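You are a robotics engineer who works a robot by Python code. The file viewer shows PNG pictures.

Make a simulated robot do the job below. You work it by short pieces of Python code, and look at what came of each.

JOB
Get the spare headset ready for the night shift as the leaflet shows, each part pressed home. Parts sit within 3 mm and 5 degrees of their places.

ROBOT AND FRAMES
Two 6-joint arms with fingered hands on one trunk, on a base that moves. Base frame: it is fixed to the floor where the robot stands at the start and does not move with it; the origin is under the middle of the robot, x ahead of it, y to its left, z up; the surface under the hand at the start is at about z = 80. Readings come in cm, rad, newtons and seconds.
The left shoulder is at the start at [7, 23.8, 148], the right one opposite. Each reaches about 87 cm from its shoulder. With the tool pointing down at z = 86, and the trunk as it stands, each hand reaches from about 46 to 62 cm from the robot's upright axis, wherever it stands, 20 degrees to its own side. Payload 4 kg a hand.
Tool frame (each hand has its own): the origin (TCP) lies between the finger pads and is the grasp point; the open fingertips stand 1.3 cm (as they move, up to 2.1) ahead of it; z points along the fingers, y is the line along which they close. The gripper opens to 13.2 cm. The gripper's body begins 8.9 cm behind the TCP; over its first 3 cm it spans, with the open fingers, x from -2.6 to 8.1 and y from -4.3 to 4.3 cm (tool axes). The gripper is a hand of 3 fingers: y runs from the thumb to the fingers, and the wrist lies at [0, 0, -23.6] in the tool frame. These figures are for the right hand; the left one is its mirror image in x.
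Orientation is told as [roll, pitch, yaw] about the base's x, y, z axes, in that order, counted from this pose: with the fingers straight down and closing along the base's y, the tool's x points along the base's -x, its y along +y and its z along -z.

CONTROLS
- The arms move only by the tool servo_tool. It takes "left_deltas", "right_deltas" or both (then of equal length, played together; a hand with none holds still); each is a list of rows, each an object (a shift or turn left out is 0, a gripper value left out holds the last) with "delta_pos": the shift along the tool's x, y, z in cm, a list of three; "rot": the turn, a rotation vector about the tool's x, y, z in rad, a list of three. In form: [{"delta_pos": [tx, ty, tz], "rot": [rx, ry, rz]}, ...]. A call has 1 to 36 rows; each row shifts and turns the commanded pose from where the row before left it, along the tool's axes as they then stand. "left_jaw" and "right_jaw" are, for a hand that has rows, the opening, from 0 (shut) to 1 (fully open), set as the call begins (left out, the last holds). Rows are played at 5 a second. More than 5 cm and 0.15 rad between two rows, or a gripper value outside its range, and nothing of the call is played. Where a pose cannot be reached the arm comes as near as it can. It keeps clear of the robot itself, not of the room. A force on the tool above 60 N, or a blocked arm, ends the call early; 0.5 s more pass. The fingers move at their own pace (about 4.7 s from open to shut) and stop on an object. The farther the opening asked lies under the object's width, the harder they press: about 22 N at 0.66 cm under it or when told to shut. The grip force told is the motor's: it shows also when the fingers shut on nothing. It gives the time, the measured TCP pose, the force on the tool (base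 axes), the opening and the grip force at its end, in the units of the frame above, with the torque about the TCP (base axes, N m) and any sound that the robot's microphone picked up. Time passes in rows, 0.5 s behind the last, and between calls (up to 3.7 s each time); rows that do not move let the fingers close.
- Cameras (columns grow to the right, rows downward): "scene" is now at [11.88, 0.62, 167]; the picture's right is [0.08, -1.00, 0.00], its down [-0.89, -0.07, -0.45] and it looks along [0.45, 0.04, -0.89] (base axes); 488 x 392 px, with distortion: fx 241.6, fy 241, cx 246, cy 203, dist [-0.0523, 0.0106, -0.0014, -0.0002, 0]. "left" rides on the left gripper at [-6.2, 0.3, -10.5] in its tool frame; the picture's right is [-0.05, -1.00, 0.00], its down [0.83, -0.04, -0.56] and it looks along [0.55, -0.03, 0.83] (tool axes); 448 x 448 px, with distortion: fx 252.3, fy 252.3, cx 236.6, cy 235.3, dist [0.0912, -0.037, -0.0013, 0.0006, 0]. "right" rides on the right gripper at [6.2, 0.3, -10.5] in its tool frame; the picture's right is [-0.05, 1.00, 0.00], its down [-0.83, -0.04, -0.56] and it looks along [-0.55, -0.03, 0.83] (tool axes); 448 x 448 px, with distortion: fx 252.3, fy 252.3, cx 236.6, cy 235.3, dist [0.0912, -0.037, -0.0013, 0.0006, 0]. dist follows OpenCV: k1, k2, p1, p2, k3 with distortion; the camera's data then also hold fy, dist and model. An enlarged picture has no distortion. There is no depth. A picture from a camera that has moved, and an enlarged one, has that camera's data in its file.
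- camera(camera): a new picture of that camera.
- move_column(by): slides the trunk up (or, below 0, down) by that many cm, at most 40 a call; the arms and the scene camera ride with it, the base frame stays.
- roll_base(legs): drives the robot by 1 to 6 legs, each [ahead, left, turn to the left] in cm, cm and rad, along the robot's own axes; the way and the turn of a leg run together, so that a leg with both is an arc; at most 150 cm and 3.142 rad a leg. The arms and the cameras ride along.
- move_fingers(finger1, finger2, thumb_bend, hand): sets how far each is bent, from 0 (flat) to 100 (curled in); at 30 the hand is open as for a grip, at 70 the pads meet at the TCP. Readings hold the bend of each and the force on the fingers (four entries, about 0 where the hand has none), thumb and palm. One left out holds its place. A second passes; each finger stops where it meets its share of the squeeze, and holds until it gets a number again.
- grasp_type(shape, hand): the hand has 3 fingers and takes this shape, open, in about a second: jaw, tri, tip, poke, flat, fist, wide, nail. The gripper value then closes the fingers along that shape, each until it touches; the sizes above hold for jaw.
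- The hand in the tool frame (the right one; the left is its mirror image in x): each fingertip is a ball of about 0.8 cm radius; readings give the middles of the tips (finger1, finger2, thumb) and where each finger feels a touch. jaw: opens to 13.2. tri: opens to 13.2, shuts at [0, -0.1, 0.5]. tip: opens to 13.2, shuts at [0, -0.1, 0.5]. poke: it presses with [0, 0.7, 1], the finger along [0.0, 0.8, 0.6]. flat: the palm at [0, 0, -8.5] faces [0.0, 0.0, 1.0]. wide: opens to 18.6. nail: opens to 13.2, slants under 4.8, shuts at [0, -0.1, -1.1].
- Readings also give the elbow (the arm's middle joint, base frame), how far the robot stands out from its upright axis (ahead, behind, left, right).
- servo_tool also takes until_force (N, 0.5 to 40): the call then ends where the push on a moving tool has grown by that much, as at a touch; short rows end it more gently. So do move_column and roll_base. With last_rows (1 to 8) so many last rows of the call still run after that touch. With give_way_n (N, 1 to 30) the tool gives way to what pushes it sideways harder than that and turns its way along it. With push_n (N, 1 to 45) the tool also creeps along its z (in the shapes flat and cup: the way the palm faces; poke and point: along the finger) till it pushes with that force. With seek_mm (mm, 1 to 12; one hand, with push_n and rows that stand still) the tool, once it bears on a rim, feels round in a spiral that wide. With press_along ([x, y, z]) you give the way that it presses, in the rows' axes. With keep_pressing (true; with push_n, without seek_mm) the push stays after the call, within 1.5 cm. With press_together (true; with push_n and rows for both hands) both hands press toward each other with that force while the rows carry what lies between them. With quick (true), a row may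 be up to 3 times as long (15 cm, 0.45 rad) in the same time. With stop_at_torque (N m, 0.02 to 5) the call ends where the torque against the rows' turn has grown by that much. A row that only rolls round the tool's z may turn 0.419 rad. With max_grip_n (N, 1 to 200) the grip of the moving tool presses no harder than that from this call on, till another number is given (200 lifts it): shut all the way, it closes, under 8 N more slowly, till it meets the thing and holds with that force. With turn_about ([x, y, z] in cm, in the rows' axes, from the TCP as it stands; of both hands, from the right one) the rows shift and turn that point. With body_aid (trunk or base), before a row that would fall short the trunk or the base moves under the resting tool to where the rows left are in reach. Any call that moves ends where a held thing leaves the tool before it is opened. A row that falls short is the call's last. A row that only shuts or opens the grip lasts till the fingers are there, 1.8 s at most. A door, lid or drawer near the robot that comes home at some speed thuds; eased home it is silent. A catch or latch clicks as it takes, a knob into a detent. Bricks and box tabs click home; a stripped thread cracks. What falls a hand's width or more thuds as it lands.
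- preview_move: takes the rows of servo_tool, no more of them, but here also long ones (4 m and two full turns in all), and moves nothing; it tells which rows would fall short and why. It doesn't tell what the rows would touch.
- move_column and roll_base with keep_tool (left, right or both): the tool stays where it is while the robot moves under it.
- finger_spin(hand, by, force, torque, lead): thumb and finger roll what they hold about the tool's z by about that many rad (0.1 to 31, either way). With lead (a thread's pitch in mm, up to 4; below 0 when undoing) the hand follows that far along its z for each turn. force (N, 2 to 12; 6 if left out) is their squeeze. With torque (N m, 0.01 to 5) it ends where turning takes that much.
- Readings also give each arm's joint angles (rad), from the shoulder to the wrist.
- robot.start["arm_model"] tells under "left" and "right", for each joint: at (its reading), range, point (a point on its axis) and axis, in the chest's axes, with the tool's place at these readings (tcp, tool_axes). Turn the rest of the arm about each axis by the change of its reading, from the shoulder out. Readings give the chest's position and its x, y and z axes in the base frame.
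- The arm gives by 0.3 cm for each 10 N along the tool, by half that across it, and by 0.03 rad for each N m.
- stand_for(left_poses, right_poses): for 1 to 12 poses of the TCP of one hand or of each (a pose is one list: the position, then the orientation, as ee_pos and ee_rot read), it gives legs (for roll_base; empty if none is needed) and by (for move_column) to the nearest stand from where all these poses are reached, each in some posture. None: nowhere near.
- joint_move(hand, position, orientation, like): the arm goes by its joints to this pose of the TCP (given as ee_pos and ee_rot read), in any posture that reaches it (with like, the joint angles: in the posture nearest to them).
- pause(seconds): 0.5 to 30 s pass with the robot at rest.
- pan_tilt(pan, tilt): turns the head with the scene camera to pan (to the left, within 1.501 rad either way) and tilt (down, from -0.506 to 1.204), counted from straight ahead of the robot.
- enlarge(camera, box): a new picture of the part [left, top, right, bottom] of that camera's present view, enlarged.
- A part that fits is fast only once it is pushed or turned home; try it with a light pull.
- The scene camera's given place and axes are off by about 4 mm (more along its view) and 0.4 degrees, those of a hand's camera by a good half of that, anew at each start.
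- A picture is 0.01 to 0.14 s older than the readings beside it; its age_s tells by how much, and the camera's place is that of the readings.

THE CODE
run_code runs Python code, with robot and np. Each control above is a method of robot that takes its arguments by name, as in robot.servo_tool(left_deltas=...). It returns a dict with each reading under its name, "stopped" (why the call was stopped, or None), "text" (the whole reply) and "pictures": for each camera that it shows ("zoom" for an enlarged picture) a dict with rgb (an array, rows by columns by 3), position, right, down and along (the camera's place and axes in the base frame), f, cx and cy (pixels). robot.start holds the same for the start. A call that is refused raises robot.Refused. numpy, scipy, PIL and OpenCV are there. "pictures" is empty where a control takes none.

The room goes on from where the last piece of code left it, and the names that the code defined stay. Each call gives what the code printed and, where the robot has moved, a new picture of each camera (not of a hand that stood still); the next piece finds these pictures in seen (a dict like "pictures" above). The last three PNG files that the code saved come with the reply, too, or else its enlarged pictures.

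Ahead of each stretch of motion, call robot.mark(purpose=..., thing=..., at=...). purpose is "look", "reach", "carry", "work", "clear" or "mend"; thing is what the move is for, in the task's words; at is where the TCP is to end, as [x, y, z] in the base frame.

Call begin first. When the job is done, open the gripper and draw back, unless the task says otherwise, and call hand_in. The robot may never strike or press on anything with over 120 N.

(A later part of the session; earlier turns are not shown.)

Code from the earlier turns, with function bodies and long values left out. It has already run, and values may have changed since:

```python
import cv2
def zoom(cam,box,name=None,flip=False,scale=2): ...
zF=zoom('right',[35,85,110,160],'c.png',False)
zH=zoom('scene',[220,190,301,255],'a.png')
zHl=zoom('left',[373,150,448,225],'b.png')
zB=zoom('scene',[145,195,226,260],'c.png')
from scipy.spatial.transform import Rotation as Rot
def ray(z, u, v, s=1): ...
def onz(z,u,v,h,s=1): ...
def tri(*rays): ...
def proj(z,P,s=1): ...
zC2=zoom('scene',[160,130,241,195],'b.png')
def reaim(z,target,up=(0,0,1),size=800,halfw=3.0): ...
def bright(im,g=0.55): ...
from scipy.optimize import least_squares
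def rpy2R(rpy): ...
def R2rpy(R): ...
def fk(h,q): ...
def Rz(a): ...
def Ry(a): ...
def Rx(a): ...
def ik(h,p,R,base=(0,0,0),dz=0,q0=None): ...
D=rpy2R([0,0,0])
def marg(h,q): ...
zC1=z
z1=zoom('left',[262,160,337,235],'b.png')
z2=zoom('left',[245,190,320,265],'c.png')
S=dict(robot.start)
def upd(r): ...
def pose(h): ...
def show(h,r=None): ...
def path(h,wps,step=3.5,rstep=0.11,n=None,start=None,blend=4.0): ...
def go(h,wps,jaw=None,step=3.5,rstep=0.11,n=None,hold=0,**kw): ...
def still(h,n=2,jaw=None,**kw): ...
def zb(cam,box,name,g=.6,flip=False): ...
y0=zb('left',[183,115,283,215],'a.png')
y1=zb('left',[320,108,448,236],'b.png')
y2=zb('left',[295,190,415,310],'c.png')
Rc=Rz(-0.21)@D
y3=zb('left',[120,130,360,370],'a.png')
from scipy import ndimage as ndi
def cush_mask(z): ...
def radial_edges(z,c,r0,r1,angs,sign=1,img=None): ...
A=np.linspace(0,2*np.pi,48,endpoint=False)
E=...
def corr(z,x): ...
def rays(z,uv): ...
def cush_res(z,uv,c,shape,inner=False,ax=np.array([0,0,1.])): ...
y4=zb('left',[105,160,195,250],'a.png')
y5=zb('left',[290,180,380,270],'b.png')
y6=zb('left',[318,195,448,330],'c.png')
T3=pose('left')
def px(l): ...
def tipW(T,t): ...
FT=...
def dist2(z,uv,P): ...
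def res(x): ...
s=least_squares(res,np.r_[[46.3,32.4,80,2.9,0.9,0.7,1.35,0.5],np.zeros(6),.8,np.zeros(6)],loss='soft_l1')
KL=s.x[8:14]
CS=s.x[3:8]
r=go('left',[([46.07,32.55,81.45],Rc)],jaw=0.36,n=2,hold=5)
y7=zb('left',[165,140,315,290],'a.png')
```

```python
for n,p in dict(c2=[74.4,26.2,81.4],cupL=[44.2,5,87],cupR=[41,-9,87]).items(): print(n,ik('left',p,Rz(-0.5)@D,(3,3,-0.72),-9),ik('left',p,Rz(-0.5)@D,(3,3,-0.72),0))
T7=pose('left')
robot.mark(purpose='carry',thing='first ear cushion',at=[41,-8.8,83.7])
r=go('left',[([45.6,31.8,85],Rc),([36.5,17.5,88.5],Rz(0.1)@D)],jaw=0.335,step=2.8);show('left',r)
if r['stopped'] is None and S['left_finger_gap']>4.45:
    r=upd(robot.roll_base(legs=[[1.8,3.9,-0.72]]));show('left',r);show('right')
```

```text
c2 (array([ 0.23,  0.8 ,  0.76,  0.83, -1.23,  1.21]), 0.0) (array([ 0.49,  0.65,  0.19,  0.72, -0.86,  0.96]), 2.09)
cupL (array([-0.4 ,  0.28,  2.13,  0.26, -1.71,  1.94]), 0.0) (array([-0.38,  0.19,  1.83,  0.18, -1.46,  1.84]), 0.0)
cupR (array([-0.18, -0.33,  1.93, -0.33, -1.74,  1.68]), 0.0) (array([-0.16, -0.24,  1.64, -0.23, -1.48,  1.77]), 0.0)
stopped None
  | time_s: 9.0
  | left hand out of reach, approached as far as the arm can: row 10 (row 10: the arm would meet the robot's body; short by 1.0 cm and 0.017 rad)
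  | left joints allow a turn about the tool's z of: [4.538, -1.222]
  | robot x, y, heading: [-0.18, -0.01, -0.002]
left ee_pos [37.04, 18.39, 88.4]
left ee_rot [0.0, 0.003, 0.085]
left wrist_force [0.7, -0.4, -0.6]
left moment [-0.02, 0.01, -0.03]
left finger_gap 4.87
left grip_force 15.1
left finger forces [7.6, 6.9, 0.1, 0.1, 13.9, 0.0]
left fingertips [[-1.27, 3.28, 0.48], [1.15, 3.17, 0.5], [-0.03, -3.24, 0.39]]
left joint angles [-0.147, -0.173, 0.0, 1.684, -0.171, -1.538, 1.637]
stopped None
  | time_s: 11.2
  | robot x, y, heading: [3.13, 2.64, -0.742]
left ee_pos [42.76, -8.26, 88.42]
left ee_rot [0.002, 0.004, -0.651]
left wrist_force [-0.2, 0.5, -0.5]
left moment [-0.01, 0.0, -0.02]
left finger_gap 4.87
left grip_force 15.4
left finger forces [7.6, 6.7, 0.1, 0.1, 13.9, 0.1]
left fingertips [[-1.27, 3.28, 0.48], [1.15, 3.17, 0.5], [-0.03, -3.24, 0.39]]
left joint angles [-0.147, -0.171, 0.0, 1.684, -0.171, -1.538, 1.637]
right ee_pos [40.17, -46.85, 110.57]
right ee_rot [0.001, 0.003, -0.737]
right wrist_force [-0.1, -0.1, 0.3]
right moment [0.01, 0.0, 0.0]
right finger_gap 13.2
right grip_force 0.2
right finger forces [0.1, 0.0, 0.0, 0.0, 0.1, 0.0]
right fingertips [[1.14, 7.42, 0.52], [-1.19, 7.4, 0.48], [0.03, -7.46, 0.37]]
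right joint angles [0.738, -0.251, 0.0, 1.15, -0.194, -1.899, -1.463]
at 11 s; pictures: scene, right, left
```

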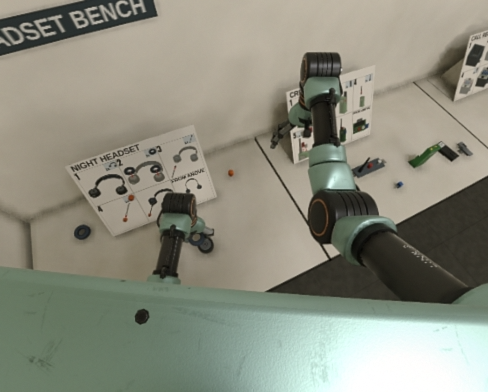

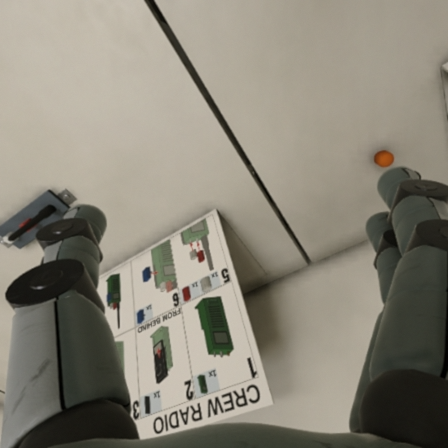

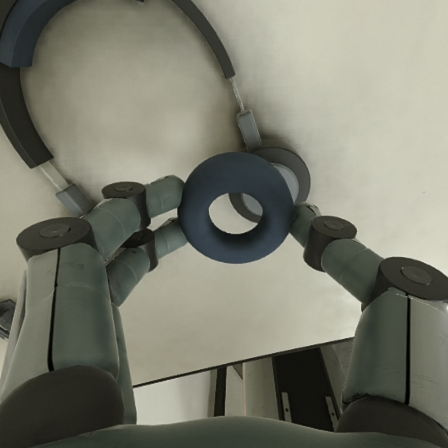

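```python
w0=zb('left',[170,130,320,280],'a.png')
w1=zb('scene',[175,215,235,263],'b.png')
zF2=zb('right',[347,121,422,196],'c.png')
zF3=zoom('scene',[205,152,257,194])
T8=pose('left')
print(robot.preview_move(left_deltas=path('left',[([41,-9,85.5],None),([41,-9,83.3],None)]))['text'])
```

```text
left hand would fall short: row 1, 2 (row 1: the arm would meet the robot's body; short by 1.4 cm and 0.0 rad; no clear posture reaches the last pose from here; it does with the base -10.0 cm ahead and 0.0 to the left; it does with the tool turned by [-0.209, 0.157, 0.0] rad about the base axes; with body_aid the robot looks for a place from which the rows are in reach)
left fingertips at the last pose, as now bent (base frame): [[43.9, -7.1, 82.8], [41.9, -5.7, 82.8], [38.9, -11.6, 82.9]]
at 11 s; pictures: scene, a.png, b.png, c.png
```

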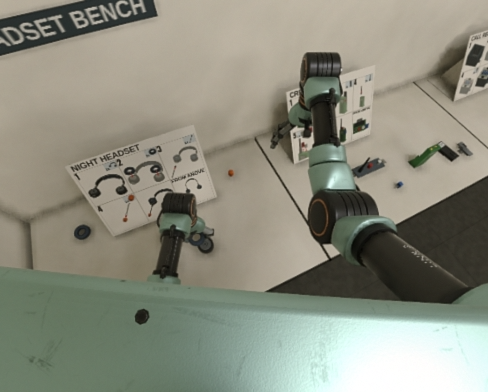

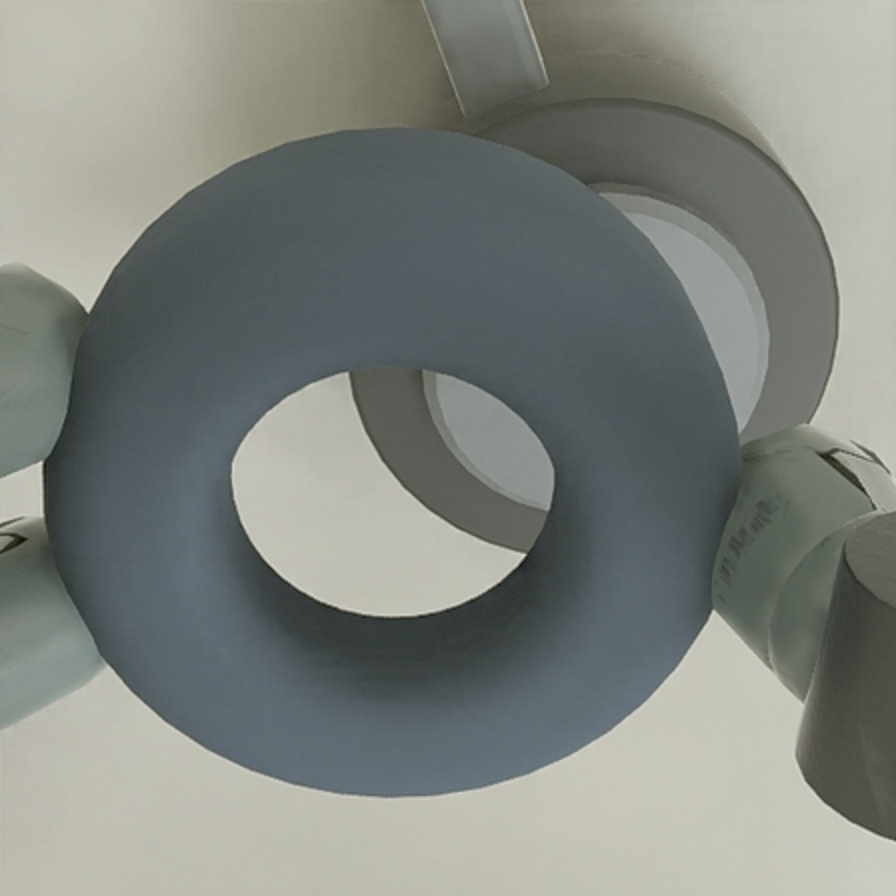

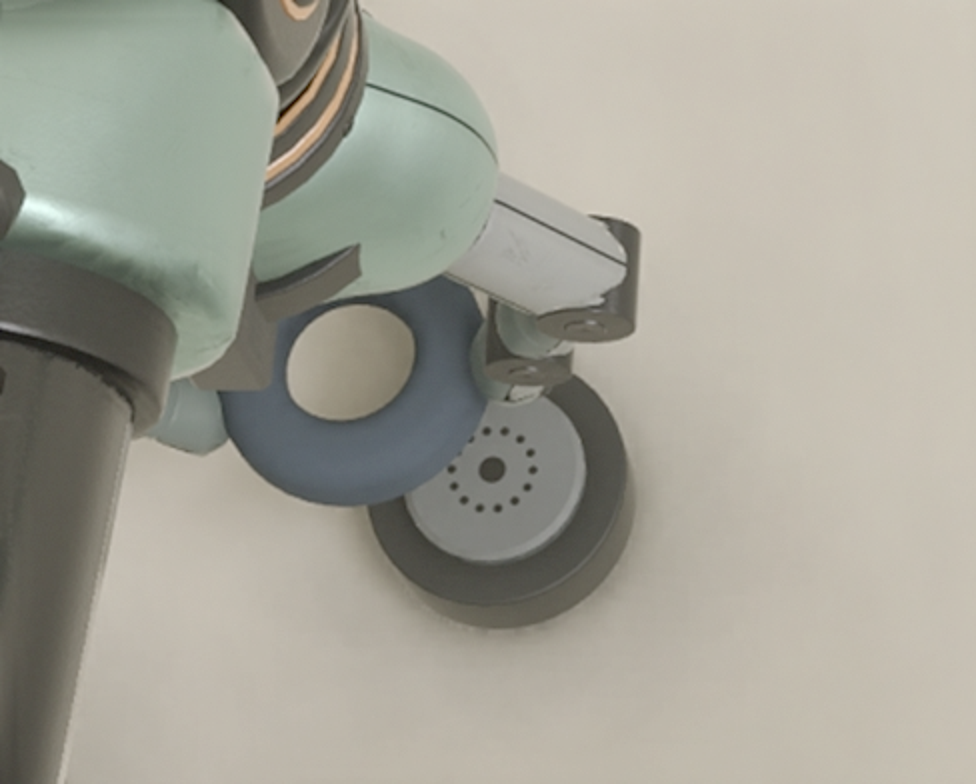

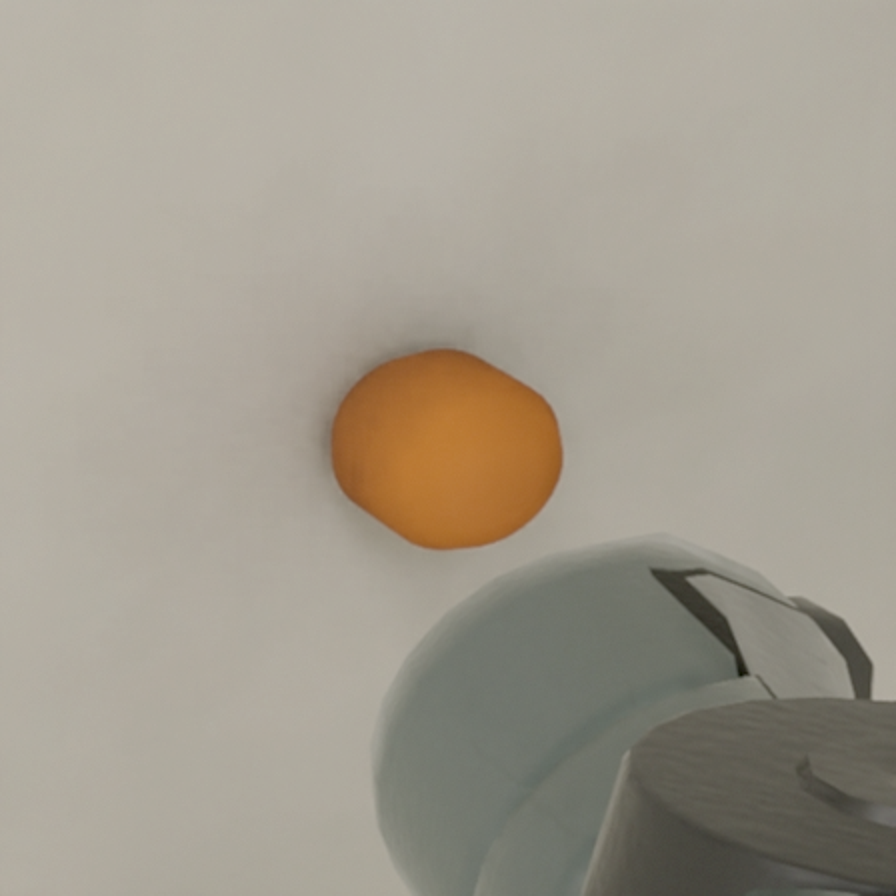

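```python
def circ(z,pts,h):
    P=np.array([onz(z,u,v,h,2)[:2] for u,v in pts])
    s=least_squares(lambda x:np.linalg.norm(P-x[:2],axis=1)-x[2],np.r_[P.mean(0),2.5]);return s.x.round(3),round(float(np.std(s.fun)),3)
w0c=corr(w0,KL)
for h in [82,82.2,82.4]:
    print(h,circ(w0c,[(838,300),(832,365),(815,420),(350,372),(375,450),(420,505),(470,535),(525,552),(600,98),(700,118),(770,160),(820,230)],h),
      circ(w0c,[(600,190),(680,205),(740,255),(770,340),(760,410),(425,375),(445,440),(490,487),(548,510)],h+.35))
def fit_held(z,T,c0,K=None):
    zz=corr(z,KL if K is None else K)
    ao=np.radians([40,50,60,70,80,90,100,110,120,130,140,220,230,240,250,260,270,280,290,300,310,320,330,340])
    a=radial_edges(z,c0,155,185,ao);b=radial_edges(z,(c0[0],c0[1]+14),55,90,A,-1)
    def res(x):
        c=T[0]+T[1]@x[:3];ax=T[1]@np.array([x[3],x[4],-1]);ax/=np.linalg.norm(ax)
        return np.r_[cush_res(zz,a,c,CS,False,ax)/.02,cush_res(zz,b,c,CS,True,ax)/.02,x[3:]/.03]
    s=least_squares(res,[0,0,1.5,0,0],loss='soft_l1');return s.x,np.std(s.fun)
print(fit_held(y7,T7,(212,202)));print(fit_held(w0,T8,(196,231)))
print('scene',onz(w1,491,469,82.6,2),onz(zH,688,572,82.6,2))
print('foam',tri(ray(zF,429,422,2),ray(zF2,447,449,2)))
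for b in [(3.13,2.64,-0.742),(3.13,2.64,-0.83)]:
  for n,p in dict(c2=[74.4,26.2,81.4],cupL=[44.2,5,87],cupR=[41,-9,85]).items(): print(n,ik('left',p,Rz(-0.5)@D,b,-9),ik('left',p,Rz(-0.5)@D,b,0))
```

```text
82 (array([40.564, -9.306,  2.932]), 0.018) (array([40.531, -9.323,  2.05 ]), 0.022)
82.2 (array([40.651, -9.333,  2.897]), 0.018) (array([40.621, -9.351,  2.026]), 0.022)
82.4 (array([40.739, -9.361,  2.863]), 0.018) (array([40.71 , -9.379,  2.001]), 0.021)
(array([-0.044,  0.41 ,  1.545,  0.002,  0.015]), np.float64(2.6722134202360146))
(array([ 0.101,  0.243,  1.541, -0.004,  0.007]), np.float64(1.5391401264148217))
scene [41.868 -8.811 82.6  ] [41.274 -8.531 82.6  ]
foam (array([ 60.525, -35.219,  81.303]), [0.025, 0.025])
c2 (array([ 0.17,  0.83,  0.78,  0.89, -1.21,  1.22]), 0.0) (array([ 0.47,  0.67,  0.19,  0.76, -0.86,  0.94]), 1.96)
cupL (array([-0.44,  0.34,  2.15,  0.31, -1.68,  2.  ]), 0.0) (array([-0.41,  0.22,  1.85,  0.21, -1.44,  1.87]), 0.0)
cupR (array([-0.2 , -0.27,  1.9 , -0.27, -1.69,  1.72]), 0.0) (array([-0.17, -0.2 ,  1.6 , -0.2 , -1.43,  1.81]), 0.0)
c2 (array([-0.03,  0.93,  0.82,  1.09, -1.14,  1.25]), 0.0) (array([ 0.36,  0.74,  0.19,  0.91, -0.86,  0.91]), 1.65)
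cupL (array([-0.55,  0.53,  2.18,  0.44, -1.57,  2.19]), 0.0) (array([-0.5 ,  0.33,  1.89,  0.3 , -1.38,  2.  ]), 0.0)
cupR (array([-0.25, -0.16,  1.96, -0.15, -1.71,  1.84]), 0.0) (array([-0.22, -0.11,  1.66, -0.11, -1.44,  1.89]), 0.0)
at 11 s; pictures: none, as the robot has not moved
```

```python
def camT(z,T):
    C=np.array([z['right'],z['down'],z['along']]).T
    return T[1].T@(np.array(z['position'])-T[0]),Rot.from_matrix(T[1].T@C).as_rotvec()
T0=(np.array(robot.start['left_ee_pos']),rpy2R(robot.start['left_ee_rot']))
for z,T in [(zC1,T0),(y0,(np.array([46.04, 32.2, 88.31]),rpy2R([0.002, 0.007, -0.204]))),(y3,T3),(y7,T7),(w0,T8)]: print(camT(z,T))
robot.mark(purpose='carry',thing='first ear cushion',at=[40.6,-9.4,83.7])
r=upd(robot.roll_base(legs=[[-1.6,-0.8,-0.06]]));show('left',r)
print(robot.preview_move(left_deltas=path('left',[([40.6,-9.5,85.5],None),([40.3,-9.8,83.3],None)]))['text'])
w2=zb('left',[150,120,320,290],'a.png');T9=pose('left');print(camT(w2,T9))
```

```text
(array([ -6.26 ,   0.442, -10.618]), array([-0.454,  0.479, -1.573]))
(array([ -6.251,   0.349, -10.493]), array([-0.452,  0.474, -1.573]))
(array([ -6.279,   0.139, -10.535]), array([-0.45 ,  0.477, -1.57 ]))
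(array([ -6.334,   0.457, -10.575]), array([-0.452,  0.474, -1.571]))
(array([ -6.198,   0.312, -10.554]), array([-0.451,  0.477, -1.57 ]))
stopped None
  | time_s: 12.6
  | robot x, y, heading: [1.4, 3.72, -0.796]
left ee_pos [40.19, -9.97, 88.47]
left ee_rot [0.002, 0.001, -0.71]
left wrist_force [-0.4, -0.9, 0.4]
left moment [-0.01, -0.02, 0.01]
left finger_gap 4.87
left grip_force 15.4
left finger forces [7.5, 6.8, 0.0, 0.1, 14.0, 0.1]
left fingertips [[-1.27, 3.28, 0.48], [1.15, 3.17, 0.5], [-0.03, -3.24, 0.39]]
left joint angles [-0.148, -0.171, 0.0, 1.686, -0.169, -1.538, 1.637]
every row is in reach
left fingertips at the last pose, as now bent (base frame): [[43.5, -8.1, 82.8], [41.6, -6.6, 82.8], [38.3, -12.3, 82.9]]
(array([ -6.401,   0.416, -10.546]), array([-0.453,  0.478, -1.57 ]))
at 13 s; pictures: scene, right, left, a.png
```

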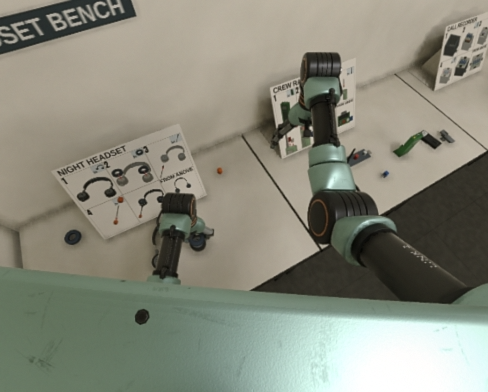

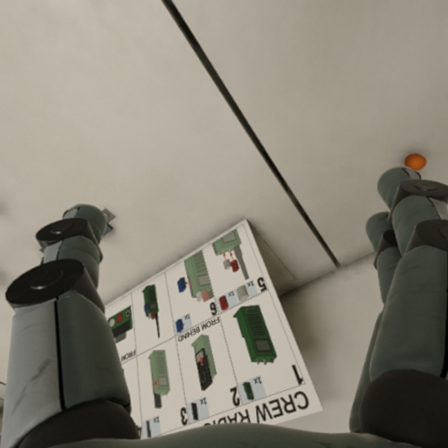

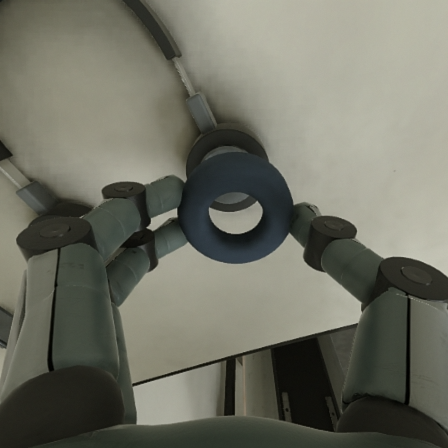

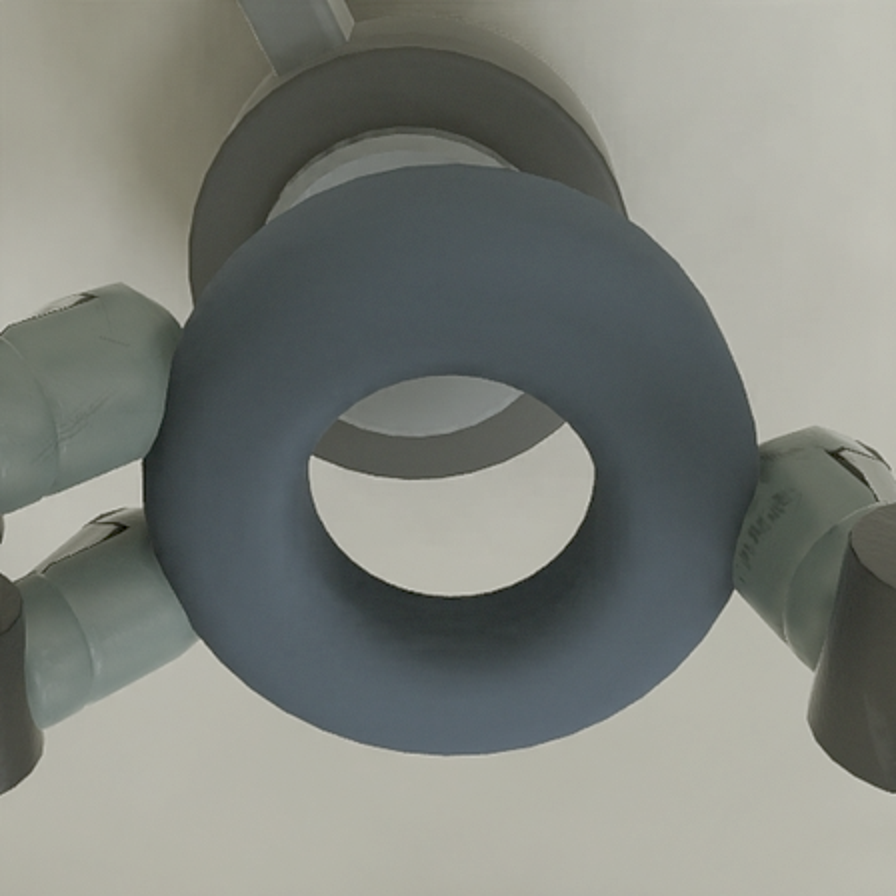

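```python
CT={'left':(np.array([-6.24,0.33,-10.54]),Rot.from_rotvec([-0.452,0.4765,-1.571]).as_matrix())}
Mx=np.diag([-1.,1,1]);CT['right']=(Mx@CT['left'][0],Mx@CT['left'][1]@Mx)
KK={'left':np.zeros(6),'right':np.zeros(6)}
def fix(z,h,T=None,K=None):
    T=T or pose(h);w=dict(z);w['position']=T[0]+T[1]@CT[h][0];w['right'],w['down'],w['along']=(T[1]@CT[h][1]).T
    return corr(w,KK[h] if K is None else K)
s=least_squares(lambda x:np.concatenate([(dist2(fix(z,'left',T3,x[:6]),uv,P)-x[6])/.05 for z,uv,P in FT]+[x[:3]/.2,x[3:6]/.003]),np.r_[np.zeros(6),.8]);print(s.x)
KK['left']=s.x[:6]
held,_=fit_held(fix(w0,'left',T8),T8,(196,231),np.zeros(6));print(held)
w2c=fix(w2,'left',T9)
for h in [82,82.2,82.4]:
    print(h,circ(w2c,[(189,260),(205,180),(250,110),(320,63),(400,47),(480,60),(550,100),(600,155),(626,215),(312,456),(360,473),(420,479),(500,462),(565,424)],h))
cup=np.r_[circ(w2c,[(189,260),(205,180),(250,110),(320,63),(400,47),(480,60),(550,100),(600,155),(626,215),(312,456),(360,473),(420,479),(500,462),(565,424)],82.2)[0][:2],82.2]
Rp=Rz(-0.71)@D
tgt=cup-Rp@held[:3];print(tgt)
r=go('left',[(tgt+[0,0,1.1],Rp)],step=1.3,hold=2);show('left',r)
w3=zb('left',[165,125,315,275],'a.png');T10=pose('left')
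```

```text
[-0.004  0.011 -0.064 -0.    -0.     0.002  0.838]
[ 0.014  0.064  1.554 -0.005  0.007]
82 (array([40.532, -9.444,  2.922]), 0.013)
82.2 (array([40.586, -9.495,  2.887]), 0.013)
82.4 (array([40.64 , -9.547,  2.853]), 0.013)
[40.555 -9.552 83.754]
stopped None
  | time_s: 13.9
  | left joints allow a turn about the tool's z of: [4.538, -1.222]
  | robot x, y, heading: [1.4, 3.72, -0.796]
left ee_pos [40.68, -9.48, 84.86]
left ee_rot [0.0, 0.003, -0.71]
left wrist_force [-0.5, 0.4, -0.5]
left moment [0.01, -0.01, -0.01]
left finger_gap 4.87
left grip_force 14.7
left finger forces [7.4, 6.8, 0.1, 0.0, 13.8, 0.1]
left fingertips [[-1.27, 3.28, 0.48], [1.15, 3.17, 0.5], [-0.03, -3.24, 0.39]]
left joint angles [-0.131, -0.136, 0.0, 1.557, -0.136, -1.428, 1.658]
at 14 s; pictures: scene, left, a.png
```

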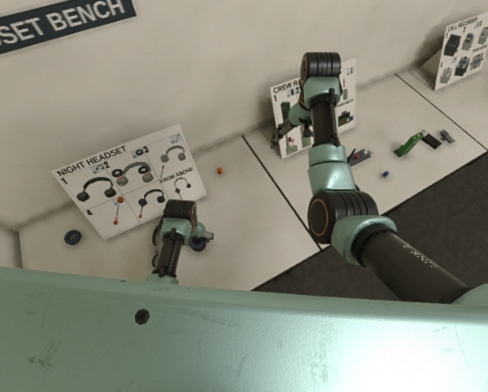

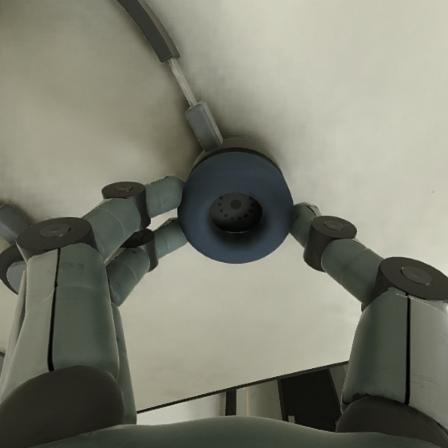

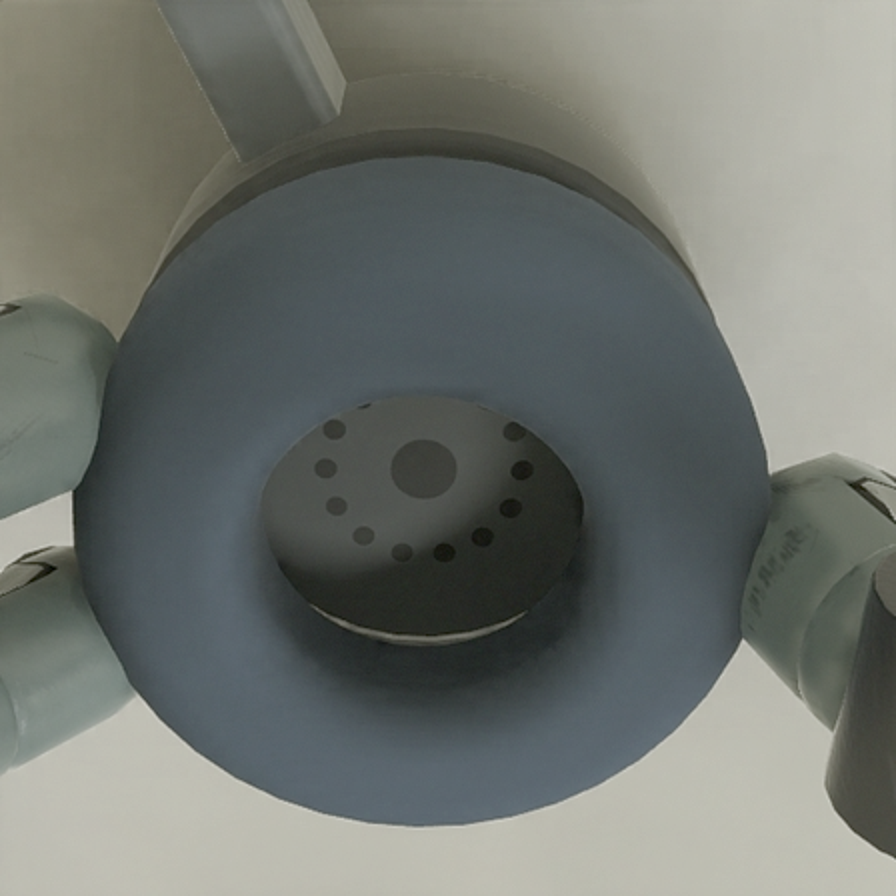

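```python
w3c=fix(w3,'left',T10)
print('cushion',T10[0]+T10[1]@held[:3])
for h in [82,82.2,82.4]:
    print(h,circ(w3c,[(155,280),(200,218),(260,172),(340,138),(420,128),(500,136),(580,170),(650,222),(700,290)],h))
for h in [82.5,82.6,82.7,82.8]: print(h,onz(w3c,423.5,469,h,2),np.linalg.norm(onz(w3c,423.5,469,h,2)-onz(w3c,423,636,h,2)))
zz=fix(zHl,'left',T0)
print(circ(zz,[(243,620),(270,535),(340,450),(430,392),(540,362),(640,372),(700,425),(719,500),(690,590),(620,675),(540,735),(470,763)],82.2))
for h in [82.5,82.6,82.7,82.8]: print(h,onz(zz,499,595,h,2))
for h in [79.8,80,80.2]: print(h,circ(zz,[(490,303),(400,312),(320,345),(250,398),(195,470),(165,560),(172,620)],h))
```

```text
cushion [40.707 -9.42  83.306]
82 (array([40.589, -9.342,  2.914]), 0.008)
82.2 (array([40.665, -9.401,  2.871]), 0.007)
82.4 (array([40.74 , -9.461,  2.827]), 0.007)
82.5 [40.505 -9.27  82.5  ] 1.8898664483271863
82.6 [40.545 -9.301 82.6  ] 1.8752622600201954
82.7 [40.585 -9.333 82.7  ] 1.8606580717132044
82.8 [40.625 -9.364 82.8  ] 1.8460538834062024
(array([43.842,  4.116,  2.89 ]), 0.026)
82.5 [43.695  3.922 82.5  ]
82.6 [43.74   3.999 82.6  ]
82.7 [43.785  4.077 82.7  ]
82.8 [43.83   4.154 82.8  ]
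79.8 (array([43.644,  3.81 ,  2.953]), 0.011)
80 (array([43.728,  3.954,  2.938]), 0.011)
80.2 (array([43.812,  4.098,  2.923]), 0.011)
at 14 s; pictures: none, as the robot has not moved
```

```python
def wrows(h,ds):
    R=pose(h)[1];return [{'delta_pos':(R.T@np.array(d,float)).tolist()} for d in ds]
robot.mark(purpose='work',thing='first ear cushion',at=[40.6,-9.43,83.65])
r=upd(robot.servo_tool(left_deltas=wrows('left',[[-0.08,0.05,-0.25],[0,0,-0.25]]+[[0,0,-0.15]]*9+[[0,0,0]]*2),left_jaw=0.3,until_force=16));show('left',r);print(S.get('left_mean force'))
w4=zb('left',[165,125,315,275],'a.png');T11=pose('left')
```

```text
stopped stopped in row 11 (left hand): the force on the tool changed by as much as was asked; the commanded pose now lies on the row's line, as far along as the tool got
  | time_s: 16.6
  | left joints allow a turn about the tool's z of: [4.538, -1.222]
  | robot x, y, heading: [1.4, 3.72, -0.796]
  | heard: snap
  | stopped in row 11 (left hand): the force on the tool changed by as much as was asked; the commanded pose now lies on the row's line, as far along as the tool got
left ee_pos [40.86, -9.67, 83.93]
left ee_rot [0.004, 0.002, -0.71]
left wrist_force [-1.6, 0.7, 4.4]
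left moment [0.05, 0.0, 0.04]
left finger_gap 4.86
left grip_force 21.9
left finger forces [12.4, 10.8, 0.1, 0.0, 22.4, 0.0]
left fingertips [[-1.27, 3.28, 0.48], [1.15, 3.17, 0.5], [0.01, -3.2, 0.4]]
left joint angles [-0.119, -0.131, 0.0, 1.515, -0.134, -1.398, 1.665]
[-0.17, -0.22, -0.07]
at 17 s; pictures: scene, left, a.png
```

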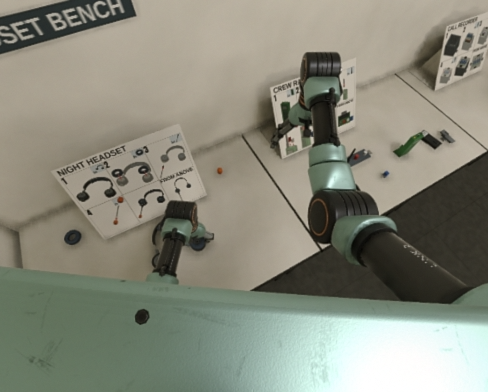

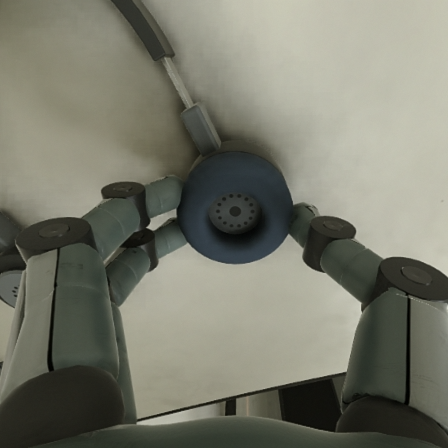

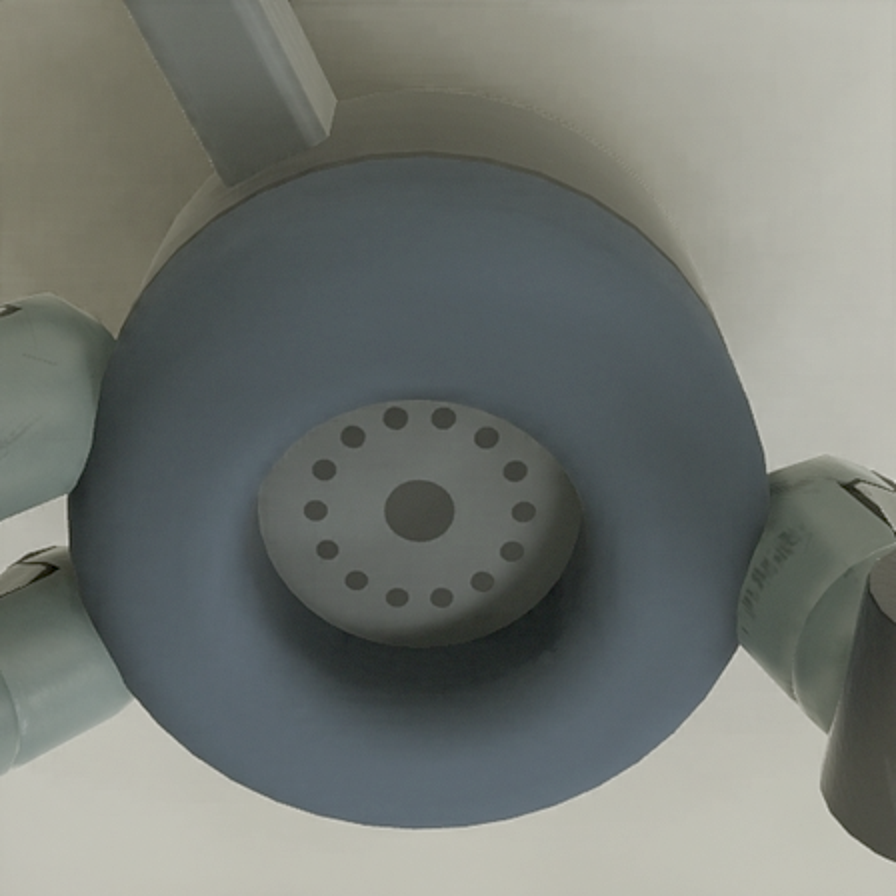

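```python
print(camT(w4,T11))
robot.mark(purpose='work',thing='first ear cushion (light pull)',at=(pose('left')[0]+[0,0,.6]).tolist())
r=upd(robot.servo_tool(left_deltas=wrows('left',[[0,0,0.3]]*2+[[0,0,0]]*3)));show('left',r);print(S.get('left_mean force'))
w5=zb('left',[165,125,315,275],'a.png');print(camT(w5,pose('left')))
```

```text
(array([ -6.217,   0.287, -10.431]), array([-0.452,  0.479, -1.572]))
stopped None
  | time_s: 17.6
  | left joints allow a turn about the tool's z of: [4.538, -1.222]
  | robot x, y, heading: [1.4, 3.72, -0.796]
left ee_pos [40.64, -9.45, 84.41]
left ee_rot [-0.002, 0.003, -0.71]
left wrist_force [-0.1, -0.3, -0.6]
left moment [-0.1, 0.07, 0.02]
left finger_gap 4.82
left grip_force 22.3
left finger forces [12.1, 9.9, 0.0, 0.1, 21.4, 0.1]
left fingertips [[-1.27, 3.28, 0.48], [1.15, 3.17, 0.5], [-0.01, -3.25, 0.32]]
left joint angles [-0.126, -0.131, 0.0, 1.539, -0.129, -1.414, 1.66]
[-0.01, -0.13, -0.87]
(array([ -6.359,   0.276, -10.52 ]), array([-0.452,  0.475, -1.572]))
at 18 s; pictures: scene, left, a.png
```

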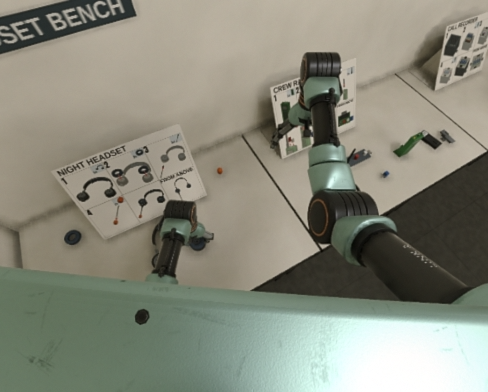

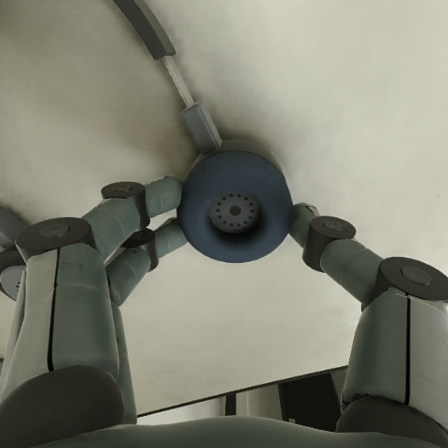

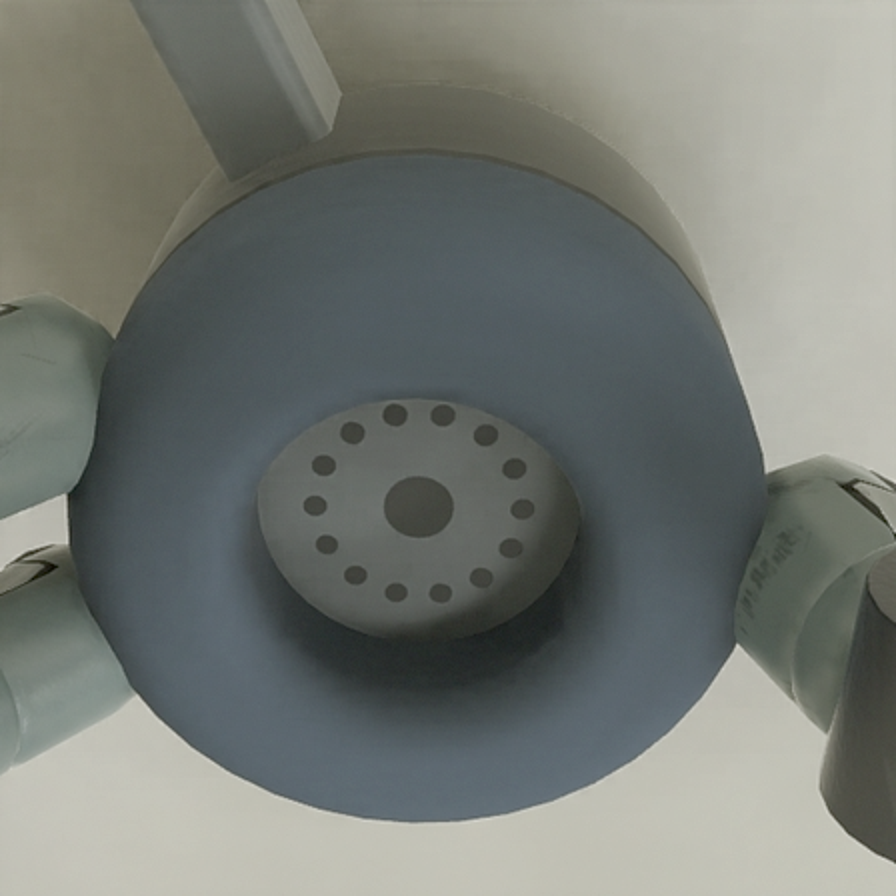

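```python
zC2b=zoom('scene',[45,215,101,260],'b.png')
SO=[(zH,(688,572),[40.62,-9.38,82.8]),(w1,(491,469),[40.62,-9.38,82.8]),(zH,(234,439),[43.8,4.6,82.8]),(zB,(284,275),[46.05,32.55,80.75])]
m=zF3['rgb'].astype(float);m=(m[...,0]-m[...,2])/(m.sum(2)+1)>0.3;cy,cx=ndi.center_of_mass(m);SO.append((zF3,(2*cx+.5,2*cy+.5),[60.52,-35.22,81.3]))
def rs(x):
    o=[]
    for z,uv,P in SO:
        a,d=ray(corr(z,x),*uv,2);o.append(np.cross(np.array(P)-a,d)/.2)
    return np.concatenate(o+[x[:3]/.4,x[3:]/.007])
s=least_squares(rs,np.zeros(6));KS=s.x;print(KS,s.fun[:15]*.2)
m=ndi.binary_fill_holes(cush_mask(zC2b)>0.0);cy,cx=ndi.center_of_mass(m)
ca,cb=onz(corr(zC2,KS),464,373,80.75,2),onz(corr(zC2b,KS),cx,cy,80.75);print(ca,cb)
c2=(ca+cb)/2
assert np.linalg.norm(ca-cb)<2
print(ik('left',[c2[0],c2[1],81.4],Rz(-0.3)@D,(1.4,3.72,-0.796),-8))
robot.mark(purpose='clear',thing='first ear cushion',at=[40.63,-9.43,83.8])
r=upd(robot.servo_tool(left_deltas=wrows('left',[[0,0,-0.3]]*2)))
r=still('left',1,jaw=0.56);show('left',r)
robot.mark(purpose='reach',thing='second ear cushion',at=[c2[0],c2[1],81.45])
Rc2=Rz(-0.3)@D
r=go('left',[([41.2,-8.5,88],None),([55,12.5,93],Rz(-0.45)@D),([c2[0],c2[1],94.5],Rc2)],jaw=0.6);show('left',r)
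if r['stopped'] is None:
    r=upd(robot.move_column(by=-8));show('left',r)
w6=zb('left',[165,110,315,260],'a.png');T12=pose('left')
```

```text
[ 0.275  0.213  0.122 -0.004  0.008  0.001] [-0.115 -0.044 -0.034  0.087 -0.1    0.035  0.023 -0.073  0.005  0.031
  0.043  0.028  0.026  0.038  0.002]
[73.932 25.392 80.75 ] [73.922 25.599 80.75 ]
(array([ 0.2 ,  0.83,  0.67,  0.9 , -1.17,  1.38]), 0.0)
stopped None
  | time_s: 19.6
  | left joints allow a turn about the tool's z of: [4.538, -1.222]
  | robot x, y, heading: [1.4, 3.72, -0.796]
left ee_pos [40.7, -9.41, 83.83]
left ee_rot [0.0, 0.003, -0.711]
left wrist_force [0.3, -0.2, -0.9]
left moment [-0.01, 0.02, 0.02]
left finger_gap 7.24
left grip_force 0.2
left finger forces [0.1, 0.0, 0.1, 0.0, 0.1, 0.0]
left fingertips [[-1.17, 4.43, 0.47], [1.12, 4.51, 0.43], [-0.04, -4.6, 0.43]]
left joint angles [-0.124, -0.131, 0.0, 1.518, -0.133, -1.396, 1.663]
stopped None
  | time_s: 24.5
  | left joints allow a turn about the tool's z of: [4.538, -1.396]
  | robot x, y, heading: [1.4, 3.72, -0.796]
left ee_pos [73.72, 25.4, 94.36]
left ee_rot [0.002, 0.0, -0.297]
left wrist_force [0.0, 0.1, -0.2]
left moment [0.03, 0.03, -0.03]
left finger_gap 7.77
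left grip_force 0.1
left finger forces [0.0, 0.0, 0.0, 0.0, 0.1, 0.0]
left fingertips [[-1.18, 4.8, 0.49], [1.17, 4.64, 0.46], [0.06, -4.87, 0.48]]
left joint angles [0.024, 0.956, 0.0, 0.953, 1.035, -1.25, 1.548]
stopped None
  | time_s: 26.0
  | robot x, y, heading: [1.4, 3.72, -0.796]
left ee_pos [73.82, 25.43, 86.46]
left ee_rot [0.0, 0.0, -0.297]
left wrist_force [0.6, 0.5, 0.3]
left moment [-0.04, 0.0, 0.01]
left finger_gap 7.77
left grip_force 0.1
left finger forces [0.1, 0.0, 0.1, 0.0, 0.0, 0.1]
left fingertips [[-1.18, 4.8, 0.49], [1.17, 4.64, 0.46], [0.06, -4.87, 0.48]]
left joint angles [0.028, 0.956, 0.0, 0.949, 1.033, -1.251, 1.545]
at 26 s; pictures: scene, right, left, b.png, a.png
```

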